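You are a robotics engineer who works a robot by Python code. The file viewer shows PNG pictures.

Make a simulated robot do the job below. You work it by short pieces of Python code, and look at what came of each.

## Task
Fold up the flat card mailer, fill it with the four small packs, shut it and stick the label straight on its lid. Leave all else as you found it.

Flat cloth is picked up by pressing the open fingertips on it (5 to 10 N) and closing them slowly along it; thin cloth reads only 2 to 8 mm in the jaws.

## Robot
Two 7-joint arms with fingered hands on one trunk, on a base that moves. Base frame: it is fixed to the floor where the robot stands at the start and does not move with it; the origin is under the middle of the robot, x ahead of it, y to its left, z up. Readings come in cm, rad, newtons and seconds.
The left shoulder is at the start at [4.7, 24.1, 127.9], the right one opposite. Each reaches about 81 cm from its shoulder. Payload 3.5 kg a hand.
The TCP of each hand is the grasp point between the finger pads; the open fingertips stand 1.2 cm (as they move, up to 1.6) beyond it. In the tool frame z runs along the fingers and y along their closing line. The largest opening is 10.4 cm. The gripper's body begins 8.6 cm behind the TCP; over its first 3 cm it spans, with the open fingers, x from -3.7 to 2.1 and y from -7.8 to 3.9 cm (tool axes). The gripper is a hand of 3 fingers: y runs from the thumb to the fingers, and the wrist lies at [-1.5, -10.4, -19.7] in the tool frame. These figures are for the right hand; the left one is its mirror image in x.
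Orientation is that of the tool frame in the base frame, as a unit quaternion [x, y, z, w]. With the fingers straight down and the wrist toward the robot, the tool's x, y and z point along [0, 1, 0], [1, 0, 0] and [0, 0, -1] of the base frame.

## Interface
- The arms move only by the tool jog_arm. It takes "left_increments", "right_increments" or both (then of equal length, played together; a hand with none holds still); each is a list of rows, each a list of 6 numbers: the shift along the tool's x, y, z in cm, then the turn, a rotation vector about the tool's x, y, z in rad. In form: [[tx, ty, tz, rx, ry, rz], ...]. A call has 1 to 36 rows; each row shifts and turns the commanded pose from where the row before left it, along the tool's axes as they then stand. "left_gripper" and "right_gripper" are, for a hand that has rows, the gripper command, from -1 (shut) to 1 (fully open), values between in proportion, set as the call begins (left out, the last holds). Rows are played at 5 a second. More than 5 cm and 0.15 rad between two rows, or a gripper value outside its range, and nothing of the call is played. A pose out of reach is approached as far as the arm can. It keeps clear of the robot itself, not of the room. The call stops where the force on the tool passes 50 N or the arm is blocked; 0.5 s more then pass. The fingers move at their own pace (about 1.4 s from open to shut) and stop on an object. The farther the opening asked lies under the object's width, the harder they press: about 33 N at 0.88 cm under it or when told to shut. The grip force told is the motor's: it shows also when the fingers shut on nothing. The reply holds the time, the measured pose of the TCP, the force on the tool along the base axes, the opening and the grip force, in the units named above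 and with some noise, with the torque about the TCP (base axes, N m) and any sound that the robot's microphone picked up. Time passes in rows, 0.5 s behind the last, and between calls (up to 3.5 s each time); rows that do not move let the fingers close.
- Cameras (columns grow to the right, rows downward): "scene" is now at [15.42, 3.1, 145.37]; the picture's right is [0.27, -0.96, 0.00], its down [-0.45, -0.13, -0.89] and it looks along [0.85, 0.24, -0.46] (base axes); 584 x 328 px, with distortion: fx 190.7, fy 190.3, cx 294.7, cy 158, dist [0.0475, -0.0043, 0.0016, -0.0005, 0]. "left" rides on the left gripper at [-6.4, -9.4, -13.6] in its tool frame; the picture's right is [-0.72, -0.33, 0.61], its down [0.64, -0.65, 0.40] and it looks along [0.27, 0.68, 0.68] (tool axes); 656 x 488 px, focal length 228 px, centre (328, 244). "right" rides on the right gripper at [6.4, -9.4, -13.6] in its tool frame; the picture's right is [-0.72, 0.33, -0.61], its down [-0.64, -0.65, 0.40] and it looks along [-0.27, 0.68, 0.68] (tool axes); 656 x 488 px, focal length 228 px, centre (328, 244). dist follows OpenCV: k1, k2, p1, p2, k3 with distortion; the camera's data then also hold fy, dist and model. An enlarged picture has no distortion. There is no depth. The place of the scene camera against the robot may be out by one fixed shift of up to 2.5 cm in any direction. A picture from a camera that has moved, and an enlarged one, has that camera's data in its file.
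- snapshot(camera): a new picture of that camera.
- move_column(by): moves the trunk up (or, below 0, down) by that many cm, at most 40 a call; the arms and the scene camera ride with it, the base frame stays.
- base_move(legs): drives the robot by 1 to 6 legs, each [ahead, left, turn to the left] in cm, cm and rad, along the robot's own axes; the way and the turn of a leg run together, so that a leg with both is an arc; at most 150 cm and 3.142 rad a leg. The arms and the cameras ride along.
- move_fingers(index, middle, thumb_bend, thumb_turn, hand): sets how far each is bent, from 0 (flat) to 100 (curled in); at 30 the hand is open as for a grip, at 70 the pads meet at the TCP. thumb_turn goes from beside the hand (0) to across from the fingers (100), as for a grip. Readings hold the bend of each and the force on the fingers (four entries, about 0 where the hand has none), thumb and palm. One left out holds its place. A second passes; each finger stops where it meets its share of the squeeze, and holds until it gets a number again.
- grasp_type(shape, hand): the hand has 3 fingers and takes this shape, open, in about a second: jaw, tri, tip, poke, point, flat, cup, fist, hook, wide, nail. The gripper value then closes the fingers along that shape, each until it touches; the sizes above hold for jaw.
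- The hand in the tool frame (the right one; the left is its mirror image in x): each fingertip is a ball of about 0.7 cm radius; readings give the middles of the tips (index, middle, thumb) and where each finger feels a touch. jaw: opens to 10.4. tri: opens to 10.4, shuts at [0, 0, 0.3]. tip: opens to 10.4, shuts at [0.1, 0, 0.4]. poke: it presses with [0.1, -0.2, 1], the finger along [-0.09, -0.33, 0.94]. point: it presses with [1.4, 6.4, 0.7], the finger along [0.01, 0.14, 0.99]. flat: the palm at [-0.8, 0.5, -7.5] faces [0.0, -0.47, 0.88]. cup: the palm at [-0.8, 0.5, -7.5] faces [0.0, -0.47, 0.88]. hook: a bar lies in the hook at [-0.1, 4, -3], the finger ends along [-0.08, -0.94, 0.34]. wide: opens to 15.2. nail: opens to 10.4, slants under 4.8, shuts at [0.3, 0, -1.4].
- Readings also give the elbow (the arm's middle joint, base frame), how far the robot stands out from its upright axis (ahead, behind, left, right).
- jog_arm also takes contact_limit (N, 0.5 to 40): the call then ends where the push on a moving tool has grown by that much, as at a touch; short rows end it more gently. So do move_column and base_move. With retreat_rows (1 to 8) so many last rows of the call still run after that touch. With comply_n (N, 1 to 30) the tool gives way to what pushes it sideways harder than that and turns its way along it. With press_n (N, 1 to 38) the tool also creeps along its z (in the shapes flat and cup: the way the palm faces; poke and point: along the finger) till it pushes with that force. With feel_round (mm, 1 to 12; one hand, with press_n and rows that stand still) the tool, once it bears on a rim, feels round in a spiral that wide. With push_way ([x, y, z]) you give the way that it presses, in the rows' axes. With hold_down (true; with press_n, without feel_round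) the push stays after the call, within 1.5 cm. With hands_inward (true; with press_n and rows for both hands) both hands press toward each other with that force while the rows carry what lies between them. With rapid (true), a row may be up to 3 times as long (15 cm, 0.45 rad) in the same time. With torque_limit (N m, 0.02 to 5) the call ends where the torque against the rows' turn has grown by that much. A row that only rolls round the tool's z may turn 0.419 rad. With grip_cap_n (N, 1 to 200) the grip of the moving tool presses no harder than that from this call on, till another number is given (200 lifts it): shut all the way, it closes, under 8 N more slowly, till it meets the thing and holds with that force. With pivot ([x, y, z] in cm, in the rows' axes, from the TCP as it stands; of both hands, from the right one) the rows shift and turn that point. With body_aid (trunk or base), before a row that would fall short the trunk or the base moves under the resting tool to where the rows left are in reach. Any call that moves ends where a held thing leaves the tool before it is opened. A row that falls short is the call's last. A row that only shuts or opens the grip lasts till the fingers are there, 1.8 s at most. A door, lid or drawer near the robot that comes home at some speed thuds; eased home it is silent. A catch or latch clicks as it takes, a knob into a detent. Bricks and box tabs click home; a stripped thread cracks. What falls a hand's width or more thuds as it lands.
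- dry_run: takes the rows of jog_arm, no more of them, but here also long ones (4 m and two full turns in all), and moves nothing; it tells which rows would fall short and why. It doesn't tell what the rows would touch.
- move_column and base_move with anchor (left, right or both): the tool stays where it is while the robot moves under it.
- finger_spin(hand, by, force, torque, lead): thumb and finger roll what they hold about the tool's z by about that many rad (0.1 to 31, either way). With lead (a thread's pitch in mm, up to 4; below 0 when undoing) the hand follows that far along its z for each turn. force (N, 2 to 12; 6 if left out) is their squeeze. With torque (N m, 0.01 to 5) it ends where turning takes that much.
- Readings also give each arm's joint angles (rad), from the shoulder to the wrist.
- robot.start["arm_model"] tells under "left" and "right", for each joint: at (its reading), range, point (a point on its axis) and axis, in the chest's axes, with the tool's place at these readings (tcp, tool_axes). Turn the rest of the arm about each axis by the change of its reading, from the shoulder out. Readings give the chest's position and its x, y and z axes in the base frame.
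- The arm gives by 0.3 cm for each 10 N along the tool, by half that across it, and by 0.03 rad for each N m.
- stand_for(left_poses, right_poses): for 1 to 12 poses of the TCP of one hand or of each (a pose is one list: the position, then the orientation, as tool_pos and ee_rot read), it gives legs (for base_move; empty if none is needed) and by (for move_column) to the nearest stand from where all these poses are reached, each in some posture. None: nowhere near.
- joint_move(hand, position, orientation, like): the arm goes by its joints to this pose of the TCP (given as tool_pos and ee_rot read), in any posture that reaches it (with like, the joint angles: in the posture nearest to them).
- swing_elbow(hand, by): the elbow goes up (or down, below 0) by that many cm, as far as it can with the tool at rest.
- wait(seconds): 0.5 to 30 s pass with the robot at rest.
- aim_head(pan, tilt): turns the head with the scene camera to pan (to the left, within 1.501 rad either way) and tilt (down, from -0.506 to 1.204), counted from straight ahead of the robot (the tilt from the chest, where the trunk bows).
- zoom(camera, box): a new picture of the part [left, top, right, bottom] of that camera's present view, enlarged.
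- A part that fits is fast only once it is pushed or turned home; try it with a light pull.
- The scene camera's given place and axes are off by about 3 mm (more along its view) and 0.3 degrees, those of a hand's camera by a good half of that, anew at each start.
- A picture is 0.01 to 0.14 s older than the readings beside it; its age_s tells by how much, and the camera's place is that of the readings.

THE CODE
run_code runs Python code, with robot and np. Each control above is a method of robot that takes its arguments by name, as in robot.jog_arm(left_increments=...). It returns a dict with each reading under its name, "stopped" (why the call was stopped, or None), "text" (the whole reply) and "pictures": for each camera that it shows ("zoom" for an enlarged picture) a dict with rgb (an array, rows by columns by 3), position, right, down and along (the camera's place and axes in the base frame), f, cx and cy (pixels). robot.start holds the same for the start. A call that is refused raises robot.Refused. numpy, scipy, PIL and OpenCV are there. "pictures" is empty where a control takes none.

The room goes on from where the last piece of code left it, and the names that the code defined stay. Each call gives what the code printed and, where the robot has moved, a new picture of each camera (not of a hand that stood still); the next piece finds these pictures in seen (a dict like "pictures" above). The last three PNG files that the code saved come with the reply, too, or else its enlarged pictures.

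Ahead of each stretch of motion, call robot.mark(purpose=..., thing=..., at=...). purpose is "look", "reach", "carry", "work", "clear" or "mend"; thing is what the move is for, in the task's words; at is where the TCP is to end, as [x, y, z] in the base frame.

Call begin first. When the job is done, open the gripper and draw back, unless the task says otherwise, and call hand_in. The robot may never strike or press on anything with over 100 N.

Request:
begin()

```text
The code runs in /workdir/runs/start0.
time_s: 0.0
left_tool_pos: [36.28, 43.61, 96.28]
left_ee_rot: [0.706, 0.708, 0.001, -0.001]
left_wrist_force: [0.2, 0.6, -0.8]
left_torque: [0.0, 0.01, 0.0]
left_gripper_width: 10.33
left_grasp_force: 0.1
left_shape: jaw
left_bend: [30.0, 30.0, 30.0, 97.0]
left_finger forces: [0.0, 0.0, 0.0, 0.1, 0.1, 0.0]
left_fingertips: [[-0.55, 5.78, 0.34], [1.12, 5.95, 0.42], [0.01, -5.96, 0.21]]
left_joint angles: [-0.361, 0.827, 0.487, 2.173, 0.864, -1.234, 0.164]
left_elbow: [-1.21, 46.78, 109.14]
right_tool_pos: [44.72, 2.58, 93.93]
right_ee_rot: [0.707, 0.707, 0.0, 0.001]
right_wrist_force: [-0.2, 0.2, 0.3]
right_torque: [0.0, 0.03, 0.01]
right_gripper_width: 10.37
right_grasp_force: 0.1
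right_shape: jaw
right_bend: [30.0, 30.0, 30.0, 97.0]
right_finger forces: [0.0, 0.1, 0.0, 0.1, 0.0, 0.1]
right_fingertips: [[0.59, 5.81, 0.24], [-1.07, 5.87, 0.44], [0.05, -5.85, 0.19]]
right_joint angles: [1.386, 0.168, -1.772, 1.765, -2.52, 1.475, -1.396]
right_elbow: [33.48, -26.34, 119.79]
trunk travel left (down, up): [-37.5, 37.9]
robot x, y, heading: [0.1, -0.03, 0.001]
stands out: [52.3, 24.0, 54.1, 31.8]
chest position: [2.72, 0.03, 128.11]
chest axes: [[0.9972, 0.0, -0.0753], [0.0, 1.0, 0.0], [0.0753, 0.0, 0.9972]]
head pan, tilt: [0.278, 0.482]
at 0 s; pictures: scene, right, left
```

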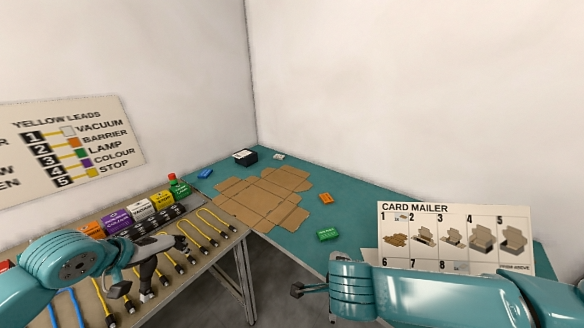

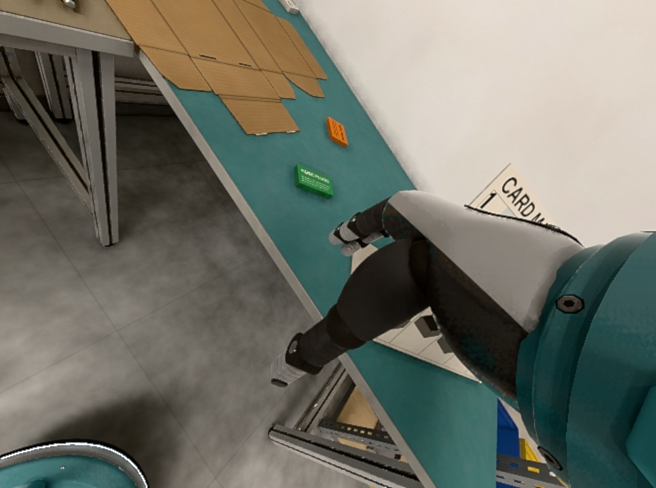

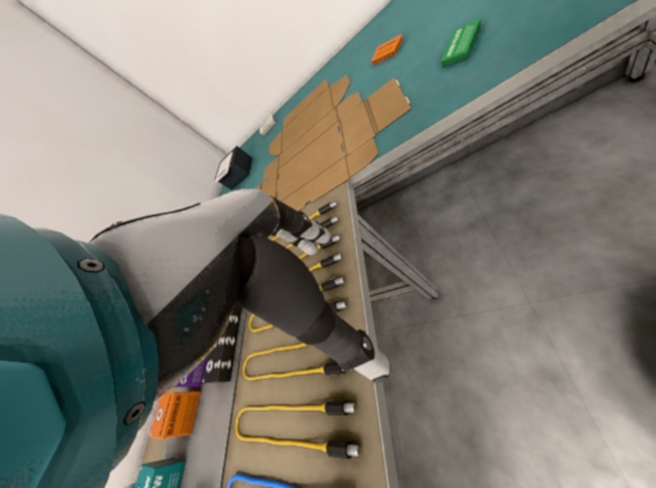

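```python
import os
from PIL import Image
print(robot.start.keys())
print(robot.start['arm_model'])
for k,v in robot.start['pictures'].items():
    print(k,{a:b for a,b in v.items() if a!='rgb'})
z1=robot.zoom(camera='scene',box=[370,190,545,290])
z2=robot.zoom(camera='scene',box=[185,135,355,250])
print({a:b for a,b in z1['pictures']['zoom'].items() if a!='rgb'}, z1['pictures']['zoom']['rgb'].shape)
```

```text
dict_keys(['stopped', 'text', 'time_s', 'left_tool_pos', 'left_ee_rot', 'left_wrist_force', 'left_torque', 'left_gripper_width', 'left_grasp_force', 'left_shape', 'left_bend', 'left_finger forces', 'left_fingertips', 'left_joint angles', 'left_elbow', 'right_tool_pos', 'right_ee_rot', 'right_wrist_force', 'right_torque', 'right_gripper_width', 'right_grasp_force', 'right_shape', 'right_bend', 'right_finger forces', 'right_fingertips', 'right_joint angles', 'right_elbow', 'trunk travel left (down, up)', 'robot x, y, heading', 'stands out', 'chest position', 'chest axes', 'head pan, tilt', 'pictures', 'arm_model'])
{'left': {'at': [-0.36163, 0.82641, 0.4866, 2.17241, 0.86429, -1.23377, 0.16493], 'range': [[-1.15192, 2.96706], [-0.40143, 2.56563], [-2.56563, 2.56563], [0.03491, 2.51327], [-2.86234, 2.86234], [-2.00713, 2.00713], [-3.00197, 3.00197]], 'point': [[2.0, 17.35, 0.0], [2.0, 24.05, 0.0], [-0.17, 30.71, -5.73], [-2.5, 47.15, -19.09], [6.65, 48.02, -17.31], [24.02, 45.09, -10.38], [27.65, 45.09, -14.51]], 'axis': [[0.0, -1.0, 0.0], [0.9353, 0.0, -0.3537], [0.2396, -0.7355, 0.6337], [0.2075, -0.5988, -0.7735], [-0.9176, 0.155, -0.3661], [-0.1233, -0.9864, -0.1086], [-0.6602, -0.0002, 0.7511]], 'slides': [False, False, False, False, False, False, False], 'tcp': [35.91, 43.58, -29.26], 'tool_axes': [[0.0, 1.0, 0.0002], [0.9972, 0.0, 0.0752], [0.0752, 0.0002, -0.9972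]]}, 'right': {'at': [1.38649, 0.16773, -1.77238, 1.76523, -2.52113, 1.47393, -1.39644], 'range': [[-1.15192, 2.96706], [-0.40143, 2.56563], [-2.56563, 2.56563], [0.03491, 2.51327], [-2.86234, 2.86234], [-2.00713, 2.00713], [-3.00197, 3.00197]], 'point': [[2.0, -17.35, 0.0], [2.0, -24.05, 0.0], [10.77, -25.56, -1.63], [31.59, -26.31, -6.1], [33.81, -17.51, -8.41], [32.57, 1.04, -11.96], [36.2, 1.04, -16.09]], 'axis': [[0.0, -1.0, 0.0], [-0.1832, 0.0, -0.9831], [0.9693, -0.1669, -0.1806], [0.2123, 0.1974, 0.957], [-0.0656, 0.9801, -0.1876], [-0.7397, -0.174, -0.6501], [0.6603, -0.0009, -0.751]], 'slides': [False, False, False, False, False, False, False], 'tcp': [44.47, 2.53, -30.84], 'tool_axes': [[0.0002, 1.0, -0.001], [0.9972, -0.0001, 0.0754], [0.0754, -0.001, -0.9972]]}}
scene {'position': array([ 15.42,   3.1 , 145.37]), 'right': array([ 0.2732, -0.962 ,  0.    ]), 'down': array([-0.4455, -0.1265, -0.8863]), 'along': array([ 0.8526,  0.2421, -0.4631]), 'f': 190.7, 'cx': 294.7, 'cy': 158.0, 'fy': 190.3, 'dist': array([ 0.0475, -0.0043,  0.0016, -0.0005,  0.    ]), 'model': 'radial', 'age_s': 0.038}
right {'position': array([ 35.38,   9.  , 107.58]), 'right': array([ 0.3255, -0.7181,  0.6151]), 'down': array([-0.6522, -0.6415, -0.404 ]), 'along': array([ 0.6847, -0.2696, -0.6771]), 'f': 227.7, 'cx': 328.0, 'cy': 244.0, 'age_s': 0.036}
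left {'position': array([ 26.96,  37.28, 109.82]), 'right': array([-0.326 , -0.7195, -0.6133]), 'down': array([-0.6543,  0.6399, -0.4031]), 'along': array([ 0.6825,  0.2698, -0.6793]), 'f': 227.7, 'cx': 328.0, 'cy': 244.0, 'age_s': 0.052}
{'position': array([ 15.42,   3.1 , 145.37]), 'right': array([ 0.2732, -0.962 ,  0.    ]), 'down': array([-0.4455, -0.1265, -0.8863]), 'along': array([ 0.8526,  0.2421, -0.4631]), 'f': 632.5, 'cx': -220.5, 'cy': -98.6, 'age_s': 0.038} (327, 584, 3)
at 0 s; pictures: 002_zoom.png, 003_zoom.png
```

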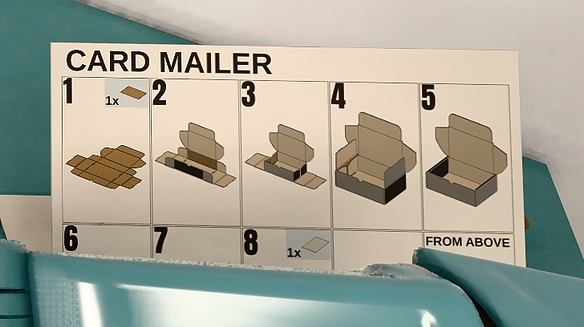

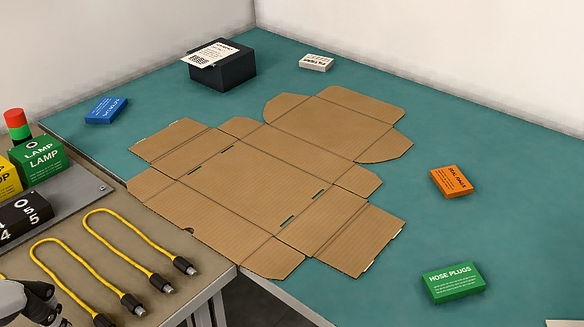

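```python
def save(p,name,scale=1):
    im=Image.fromarray(np.asarray(p['rgb']).astype('uint8'))
    if scale!=1: im=im.resize((int(im.width*scale),int(im.height*scale)),Image.LANCZOS)
    im.save(name)
def Z(cam,box,name=None,scale=1):
    r=robot.zoom(camera=cam,box=list(box)); p=r['pictures']['zoom']
    if name: save(p,name,scale)
    return p
a=Z('scene',[375,205,455,255],'a.png',2)
b=Z('scene',[455,205,535,255],'b.png',2)
c=Z('scene',[205,155,320,240],'c.png',2)
```

```text
at 0 s; pictures: a.png, b.png, c.png
```

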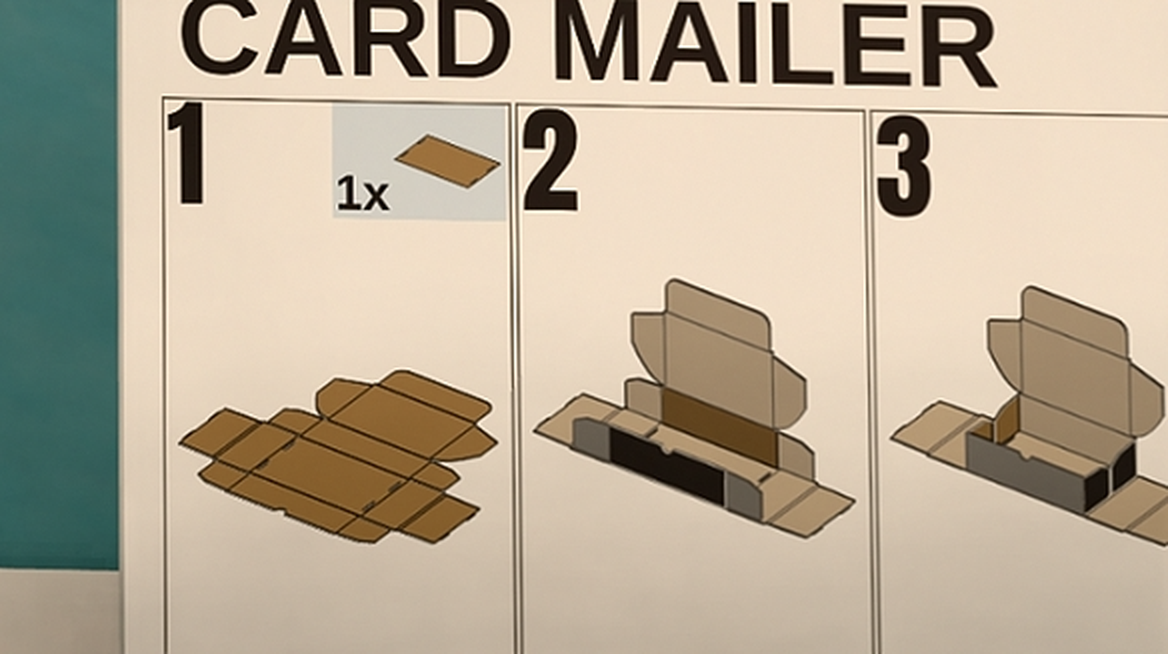

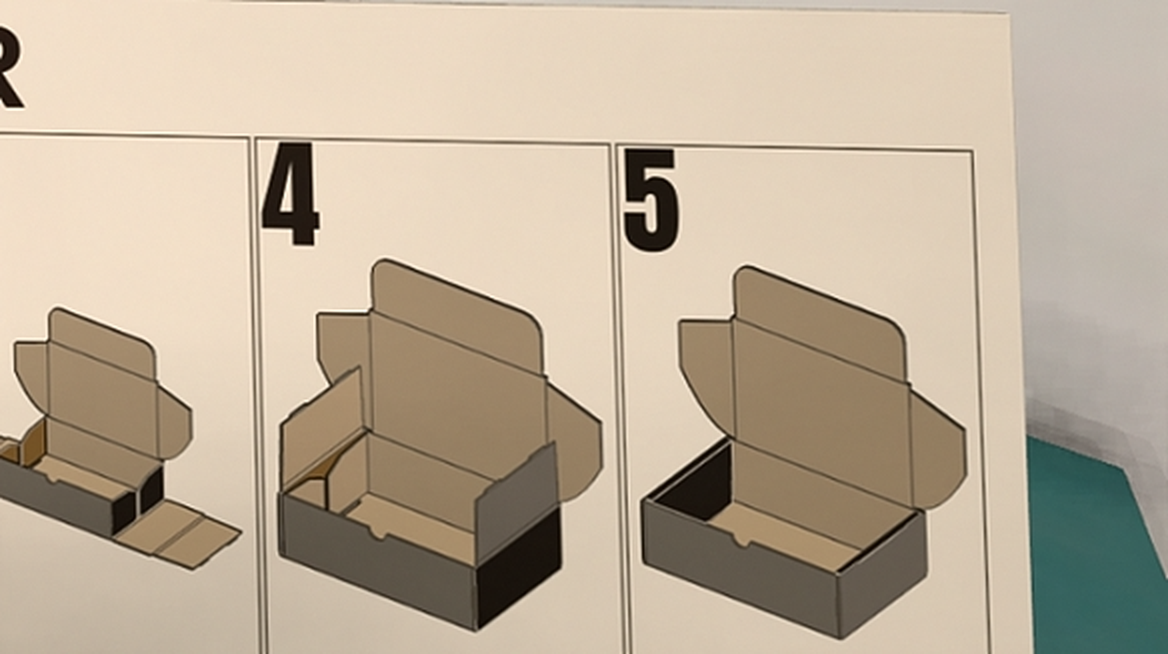

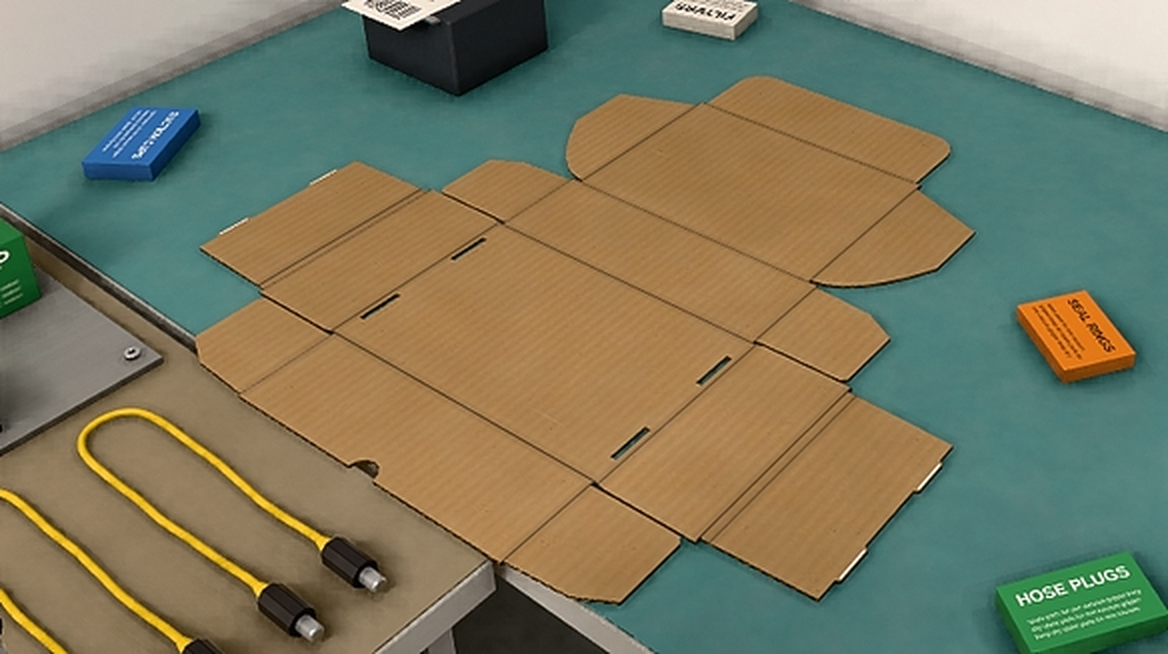

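```python
import cv2
from scipy.spatial.transform import Rotation as R
def ray(p,u,v):
    f=p['f']; fy=p.get('fy',f)
    if 'dist' in p and p['dist'] is not None:
        K=np.array([[f,0,p['cx']],[0,fy,p['cy']],[0,0,1.]])
        x,y=cv2.undistortPoints(np.array([[[u,v]]],float),K,np.array(p['dist'],float))[0,0]
    else:
        x=(u-p['cx'])/f; y=(v-p['cy'])/fy
    d=x*np.array(p['right'])+y*np.array(p['down'])+np.array(p['along'])
    return np.array(p['position'],float), d/np.linalg.norm(d)
def onz(p,u,v,z):
    o,d=ray(p,u,v); return o+d*(z-o[2])/d[2]
def proj(p,P):
    P=np.atleast_2d(np.array(P,float))-np.array(p['position'])
    c=np.stack([P@np.array(p['right']),P@np.array(p['down']),P@np.array(p['along'])],1)
    f=p['f']; fy=p.get('fy',f)
    if 'dist' in p and p['dist'] is not None:
        K=np.array([[f,0,p['cx']],[0,fy,p['cy']],[0,0,1.]])
        return cv2.projectPoints(c,np.zeros(3),np.zeros(3),K,np.array(p['dist'],float))[0][:,0]
    return np.stack([c[:,0]/c[:,2]*f+p['cx'],c[:,1]/c[:,2]*fy+p['cy']],1)
def tri(obs):
    A=np.zeros((3,3));b=np.zeros(3);rs=[]
    for p,u,v in obs:
        o,d=ray(p,u,v);M=np.eye(3)-np.outer(d,d);A+=M;b+=M@o;rs.append((o,M))
    P=np.linalg.solve(A,b)
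    return P,[round(float(np.linalg.norm(M@(P-o))),2) for o,M in rs]
np.set_printoptions(precision=2,suppress=True,linewidth=160)
r1=Z('right',[130,0,370,180],'a.png',2)
l1=Z('left',[240,40,440,210],'b.png',2)
print(r1['rgb'].shape,l1['rgb'].shape,c['rgb'].shape)
```

```text
(488, 656, 3) (488, 656, 3) (327, 584, 3)
at 0 s; pictures: a.png, b.png
```

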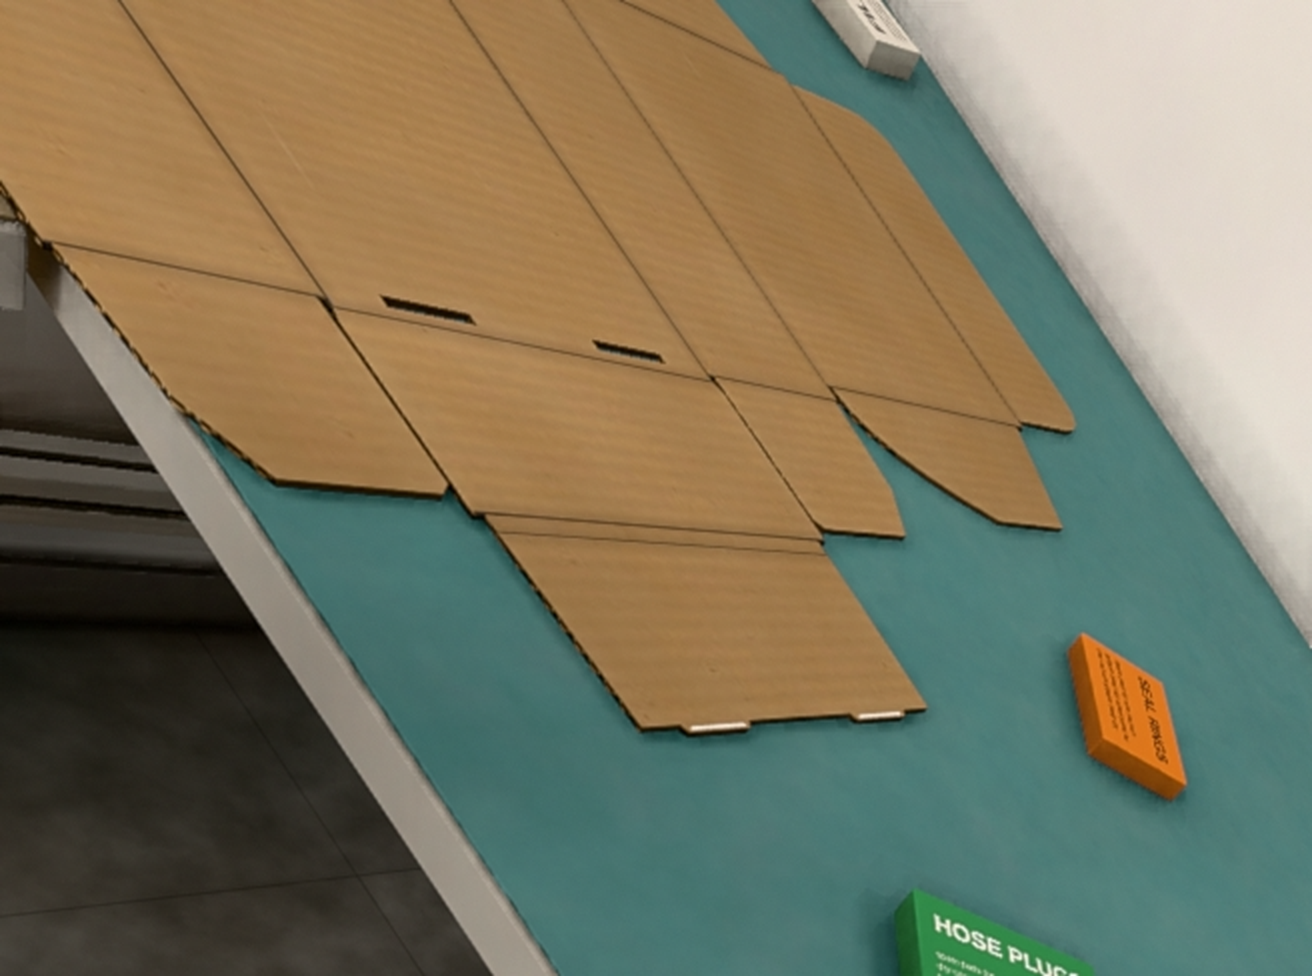

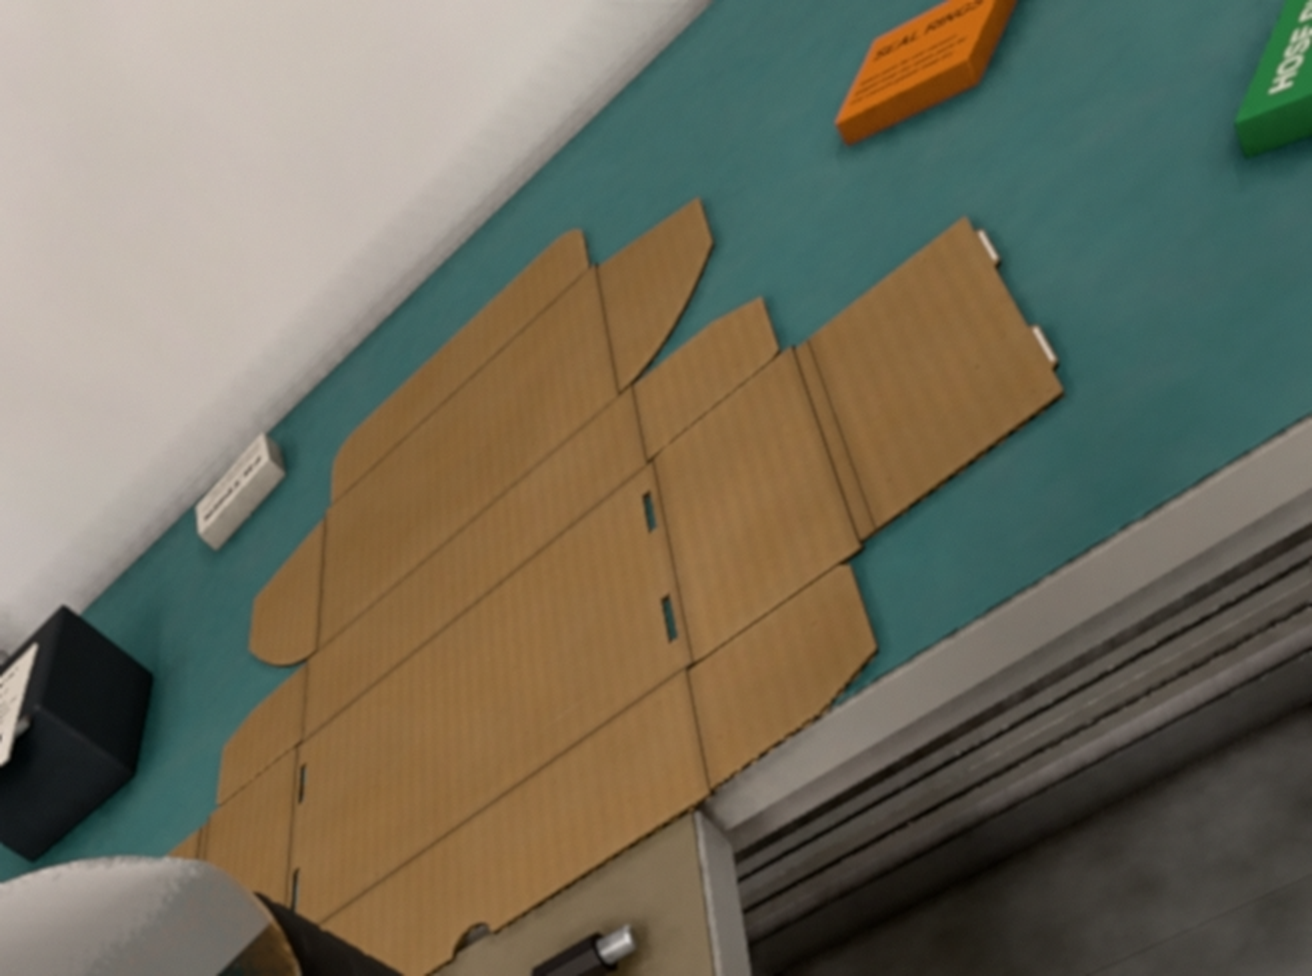

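```python
pts={'A':[(820,600),(640,731),(1062,393)],'B':[(953,446),(927,710),(966,217)],'C':[(595,484),(331,306),(690,667)],'D':[(756,343),(714,377),(652,460)],'E':[(975,233),(1061,528),(699,198)],'F':[(505,563),(49,243),(709,792)]}
for k,v in pts.items():
    o=[(p,u/2,w/2) for p,(u,w) in zip([c,r1,l1],v)]
    print(k,tri(o),tri(o[1:]))
```

```text
A (array([70.67, 20.1 , 79.45]), [0.71, 0.62, 0.1]) (array([69.95, 20.5 , 80.01]), [0.03, 0.03])
B (array([84.35, 15.37, 79.52]), [0.64, 0.59, 0.06]) (array([83.41, 15.81, 80.1 ]), [0.08, 0.08])
C (array([74.95, 35.33, 79.74]), [0.61, 0.46, 0.21]) (array([74.53, 35.54, 80.04]), [0.12, 0.12])
D (array([89.76, 30.14, 79.88]), [0.69, 0.6, 0.22]) (array([88.93, 30.39, 80.32]), [0.2, 0.2])
E (array([106.78,  18.4 ,  79.68]), [0.75, 0.64, 0.14]) (array([105.61,  18.83,  80.23]), [0.14, 0.14])
F (array([67.88, 37.84, 79.83]), [0.75, 0.52, 0.29]) (array([67.49, 38.12, 80.12]), [0.1, 0.1])
at 0 s; pictures: none, as the robot has not moved
```

```python
from scipy.optimize import least_squares
def res(s):
    out=[]
    for k,v in pts.items():
        o=[(p,u/2,w/2) for p,(u,w) in zip([c,r1,l1],v)]
        P,_=tri(o[1:]); oo,d=ray(*o[0]); oo=oo+s
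        out+=list((np.eye(3)-np.outer(d,d))@(P-oo))
    return np.r_[out,0.05*s]
s=least_squares(res,np.zeros(3));print(s.x,np.abs(s.fun).max())
SH=s.x
def shifted(p,s):
    q=dict(p);q['position']=np.array(p['position'])+s;return q
def topmap(p,x0,x1,y0,y1,z,ppc=6,name=None,grid=10):
    xs=np.arange(x1,x0,-1/ppc);ys=np.arange(y1,y0,-1/ppc)
    X,Y=np.meshgrid(xs,ys,indexing='ij')
    P=np.stack([X.ravel(),Y.ravel(),np.full(X.size,z)],1)
    uv=proj(p,P).reshape(X.shape+(2,)).astype('float32')
    dep=((P-np.array(p['position']))@np.array(p['along'])).reshape(X.shape)
    uv[dep<1]=-10
    im=cv2.remap(np.asarray(p['rgb']).astype('uint8'),uv[...,0],uv[...,1],cv2.INTER_CUBIC)
    if grid:
        for x in np.arange(np.ceil(x0/grid)*grid,x1,grid):
            r=int((x1-x)*ppc);cv2.line(im,(0,r),(im.shape[1],r),(255,255,0),1);cv2.putText(im,str(int(x)),(2,r-2),0,0.45,(255,0,0),1)
        for y in np.arange(np.ceil(y0/grid)*grid,y1,grid):
            r=int((y1-y)*ppc);cv2.line(im,(r,0),(r,im.shape[0]),(255,255,0),1);cv2.putText(im,str(int(y)),(r+2,12),0,0.45,(255,0,0),1)
    if name: Image.fromarray(im).save(name)
    return im
sc=robot.snapshot(camera='scene')['pictures']['scene']
_=topmap(shifted(sc,SH),-20,160,-80,130,80,5,'a.png')
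zz=Z('scene',[175,130,365,255])
_=topmap(shifted(zz,SH),50,150,-10,110,80,9,'b.png')
```

```text
[-0.08  1.23 -0.14] 0.1545637576997398
at 0 s; pictures: a.png, b.png
```

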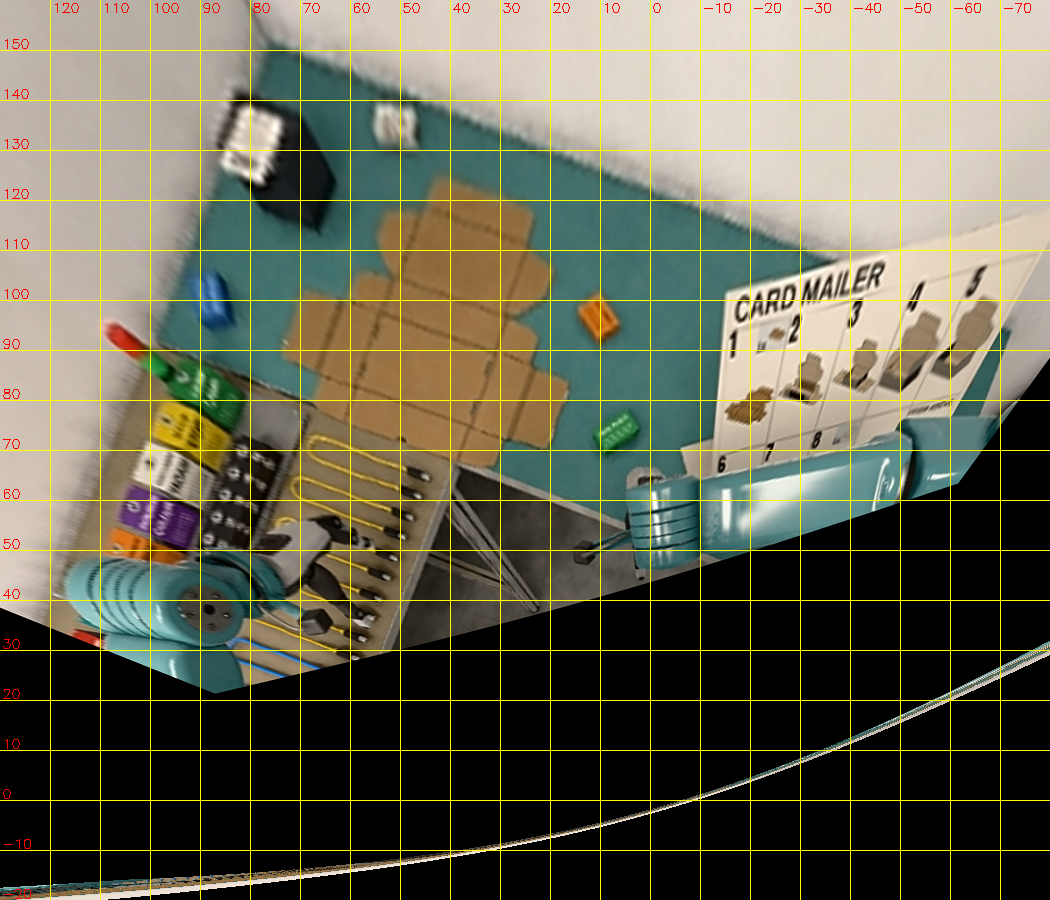

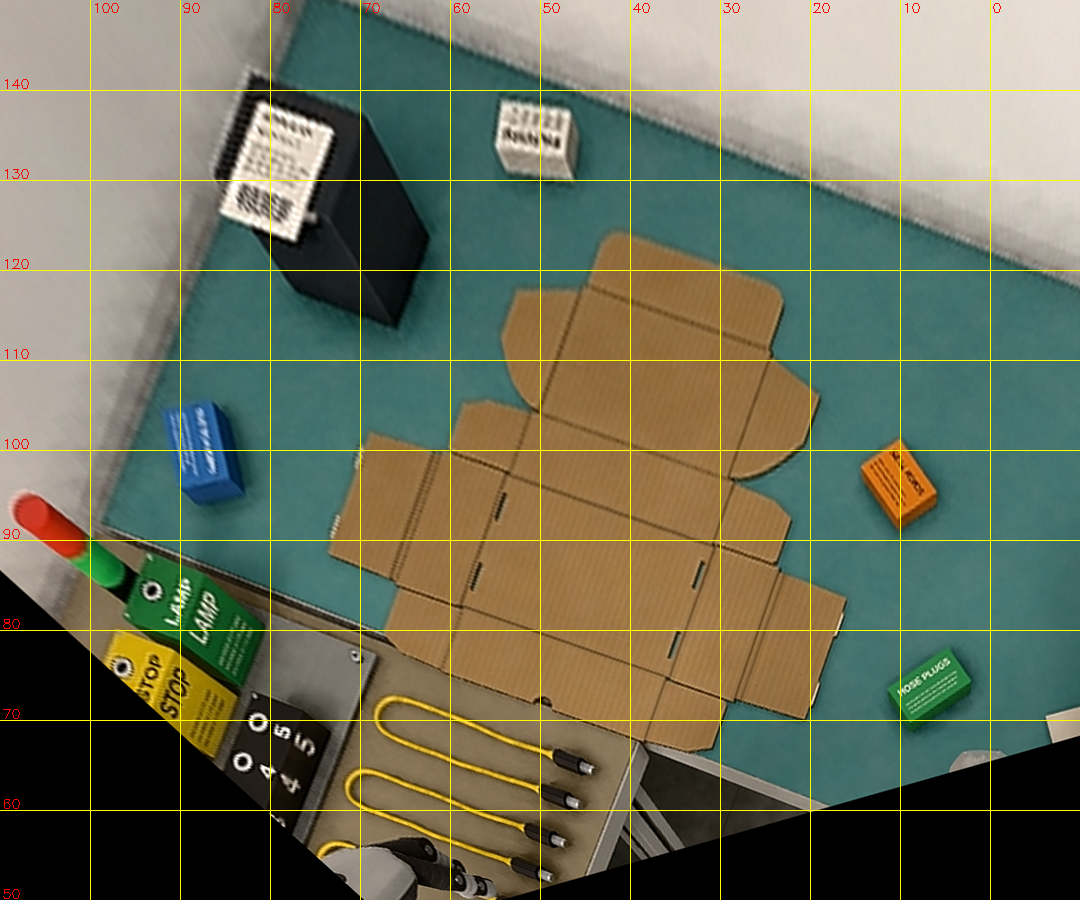

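```python
save(robot.snapshot(camera='right')['pictures']['right'],'a.png',2)
save(robot.snapshot(camera='left')['pictures']['left'],'b.png',2)
q=Z('scene',[150,200,440,328],'c.png',2)
def toolR(z,y):
    z=np.array(z,float);z/=np.linalg.norm(z);y=np.array(y,float);y=y-z*(y@z);y/=np.linalg.norm(y)
    return R.from_matrix(np.stack([np.cross(y,z),y,z],1))
for P in ([132,50,82],[118,70,88],[98,87,82],[85,45,82]):
  for tilt in (0,0.6,1.0):
    d=np.array(P[:2])-np.array([33,22]);d=d/np.linalg.norm(d)
    Rr=toolR([d[0]*np.sin(tilt),d[1]*np.sin(tilt),-np.cos(tilt)],[d[0],d[1],0.001 if tilt==0 else 1])
    try:
        r=robot.stand_for(left_poses=[list(P)+list(Rr.as_quat())]);print(P,tilt,r['text'])
    except Exception as e: print(e)
```

```text
[132, 50, 82] 0 legs: None
by: None
[132, 50, 82] 0.6 legs: [[37.5, 30.0, 0.0], [0.0, 0.0, -1.047]]
by: -30.0
[132, 50, 82] 1.0 legs: [[37.5, 30.0, 0.0], [0.0, 0.0, -1.047]]
by: -30.0
[118, 70, 88] 0 legs: [[45.0, 22.5, 0.0], [0.0, 0.0, -0.524]]
by: -10.0
[118, 70, 88] 0.6 legs: [[37.5, 30.0, 0.0], [0.0, 0.0, -0.524]]
by: -20.0
[118, 70, 88] 1.0 legs: [[30.0, 30.0, 0.0], [0.0, 0.0, -0.524]]
by: -30.0
[98, 87, 82] 0 legs: [[37.5, 30.0, 0.0], [0.0, 0.0, -0.262]]
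by: -20.0
[98, 87, 82] 0.6 legs: [[37.5, 22.5, 0.0]]
by: -20.0
[98, 87, 82] 1.0 legs: [[30.0, 22.5, 0.0]]
by: -30.0
[85, 45, 82] 0 legs: [[15.0, 7.5, 0.0]]
by: -30.0
[85, 45, 82] 0.6 legs: [[7.5, 0.0, 0.0]]
by: -30.0
[85, 45, 82] 1.0 legs: [[7.5, 0.0, 0.0]]
by: -30.0
at 0 s; pictures: scene, a.png, b.png, c.png
```

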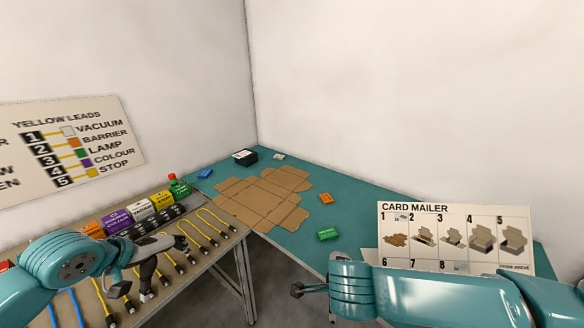

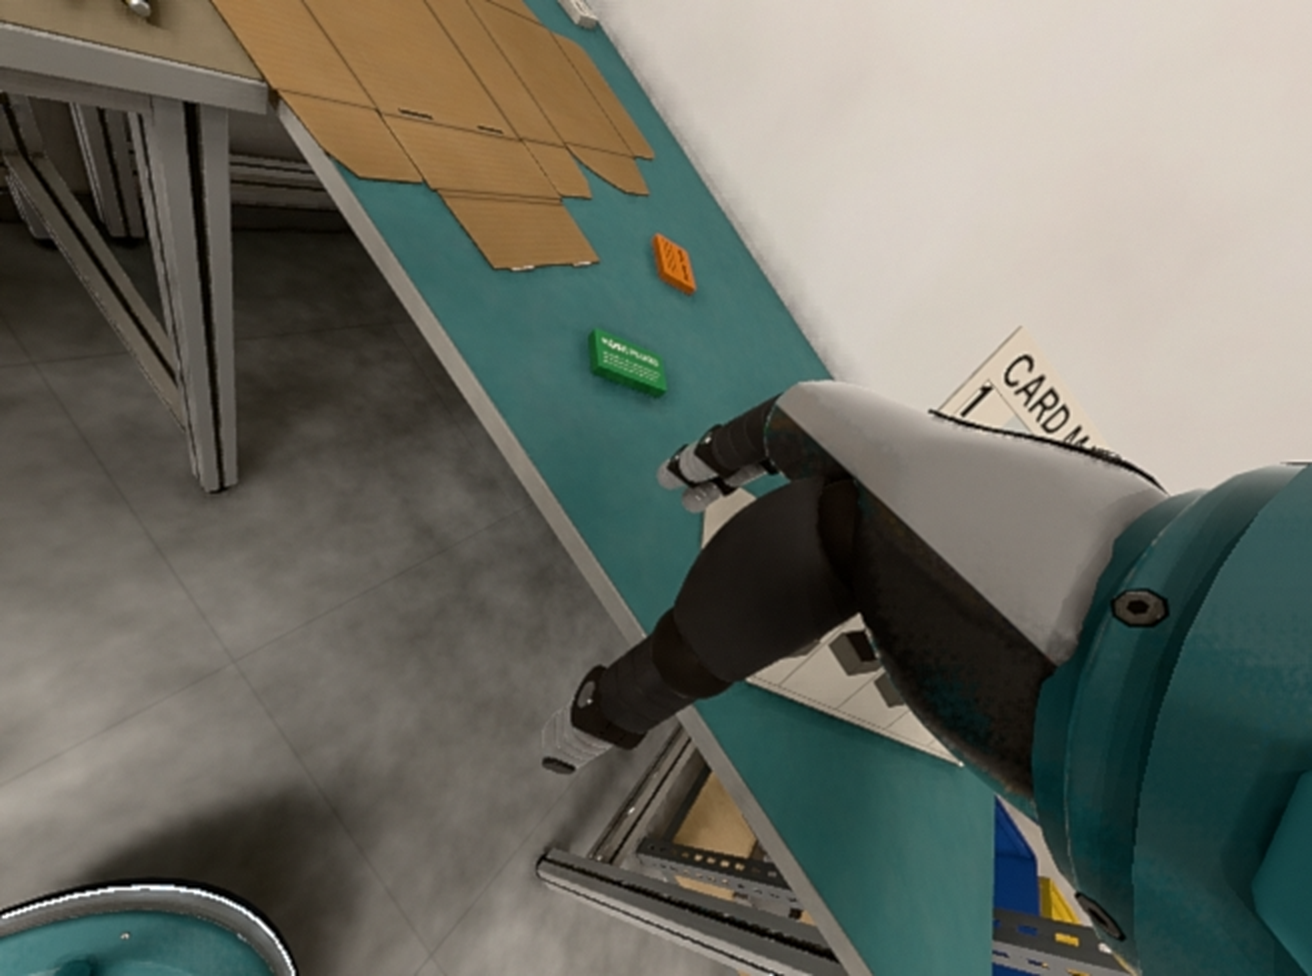

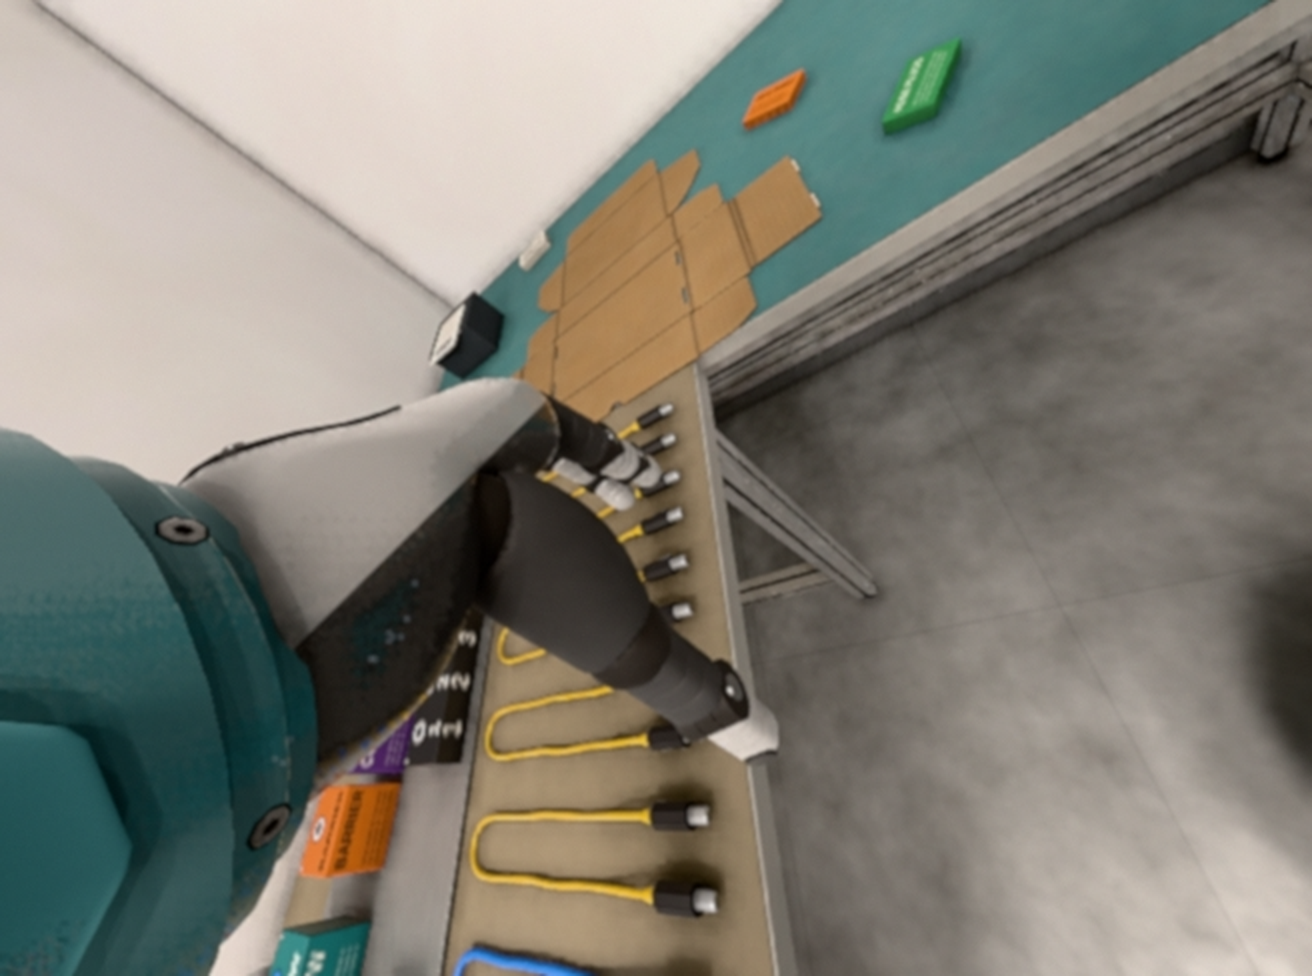

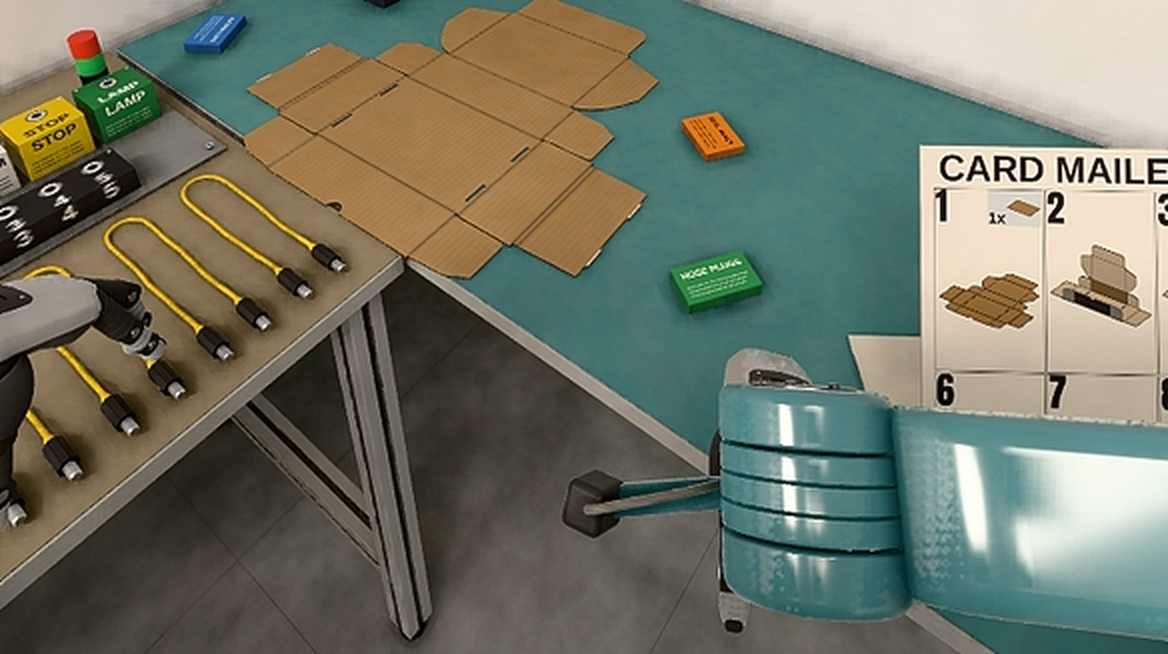

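```python
robot.mark(purpose='look',thing='room for the base in front of the mailer',at=[44.7,2.6,93.9])
r=robot.aim_head(pan=0.3,tilt=1.0)
print(r['text'])
sc=robot.snapshot(camera='scene')['pictures']['scene']
q=Z('scene',[100,80,500,328],'a.png',2)
q2=Z('right',[255,320,335,400],'b.png',1.5)
q3=Z('right',[315,195,415,270],'c.png',1.5)
```

```text
time_s: 1.4
left_tool_pos: [36.28, 43.61, 96.28]
left_ee_rot: [0.706, 0.708, 0.001, -0.001]
left_wrist_force: [0.4, -0.2, -0.6]
left_torque: [-0.01, 0.02, -0.04]
left_gripper_width: 10.33
left_grasp_force: 0.0
left_shape: jaw
left_bend: [30.0, 30.0, 30.0, 97.0]
left_finger forces: [0.0, 0.0, 0.1, 0.0, 0.1, 0.0]
left_fingertips: [[-0.55, 5.78, 0.34], [1.12, 5.95, 0.42], [0.01, -5.96, 0.21]]
left_joint angles: [-0.361, 0.827, 0.487, 2.173, 0.864, -1.234, 0.166]
left_elbow: [-1.21, 46.78, 109.14]
right_tool_pos: [44.72, 2.58, 93.93]
right_ee_rot: [0.707, 0.707, 0.0, 0.001]
right_wrist_force: [0.4, 0.1, 0.6]
right_torque: [-0.01, 0.01, 0.0]
right_gripper_width: 10.37
right_grasp_force: 0.0
right_shape: jaw
right_bend: [30.0, 30.0, 30.0, 97.0]
right_finger forces: [0.0, 0.0, 0.1, 0.1, 0.0, 0.1]
right_fingertips: [[0.59, 5.81, 0.24], [-1.07, 5.87, 0.44], [0.05, -5.85, 0.19]]
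right_joint angles: [1.386, 0.168, -1.772, 1.765, -2.52, 1.473, -1.396]
right_elbow: [33.48, -26.34, 119.79]
trunk travel left (down, up): [-37.5, 37.9]
robot x, y, heading: [0.1, -0.03, 0.001]
stands out: [52.3, 24.0, 54.1, 31.8]
chest position: [2.72, 0.03, 128.11]
chest axes: [[0.9972, 0.0, -0.0753], [0.0, 1.0, 0.0], [0.0753, 0.0, 0.9972]]
head pan, tilt: [0.302, 1.0]
at 1 s; pictures: scene, a.png, b.png, c.png
```

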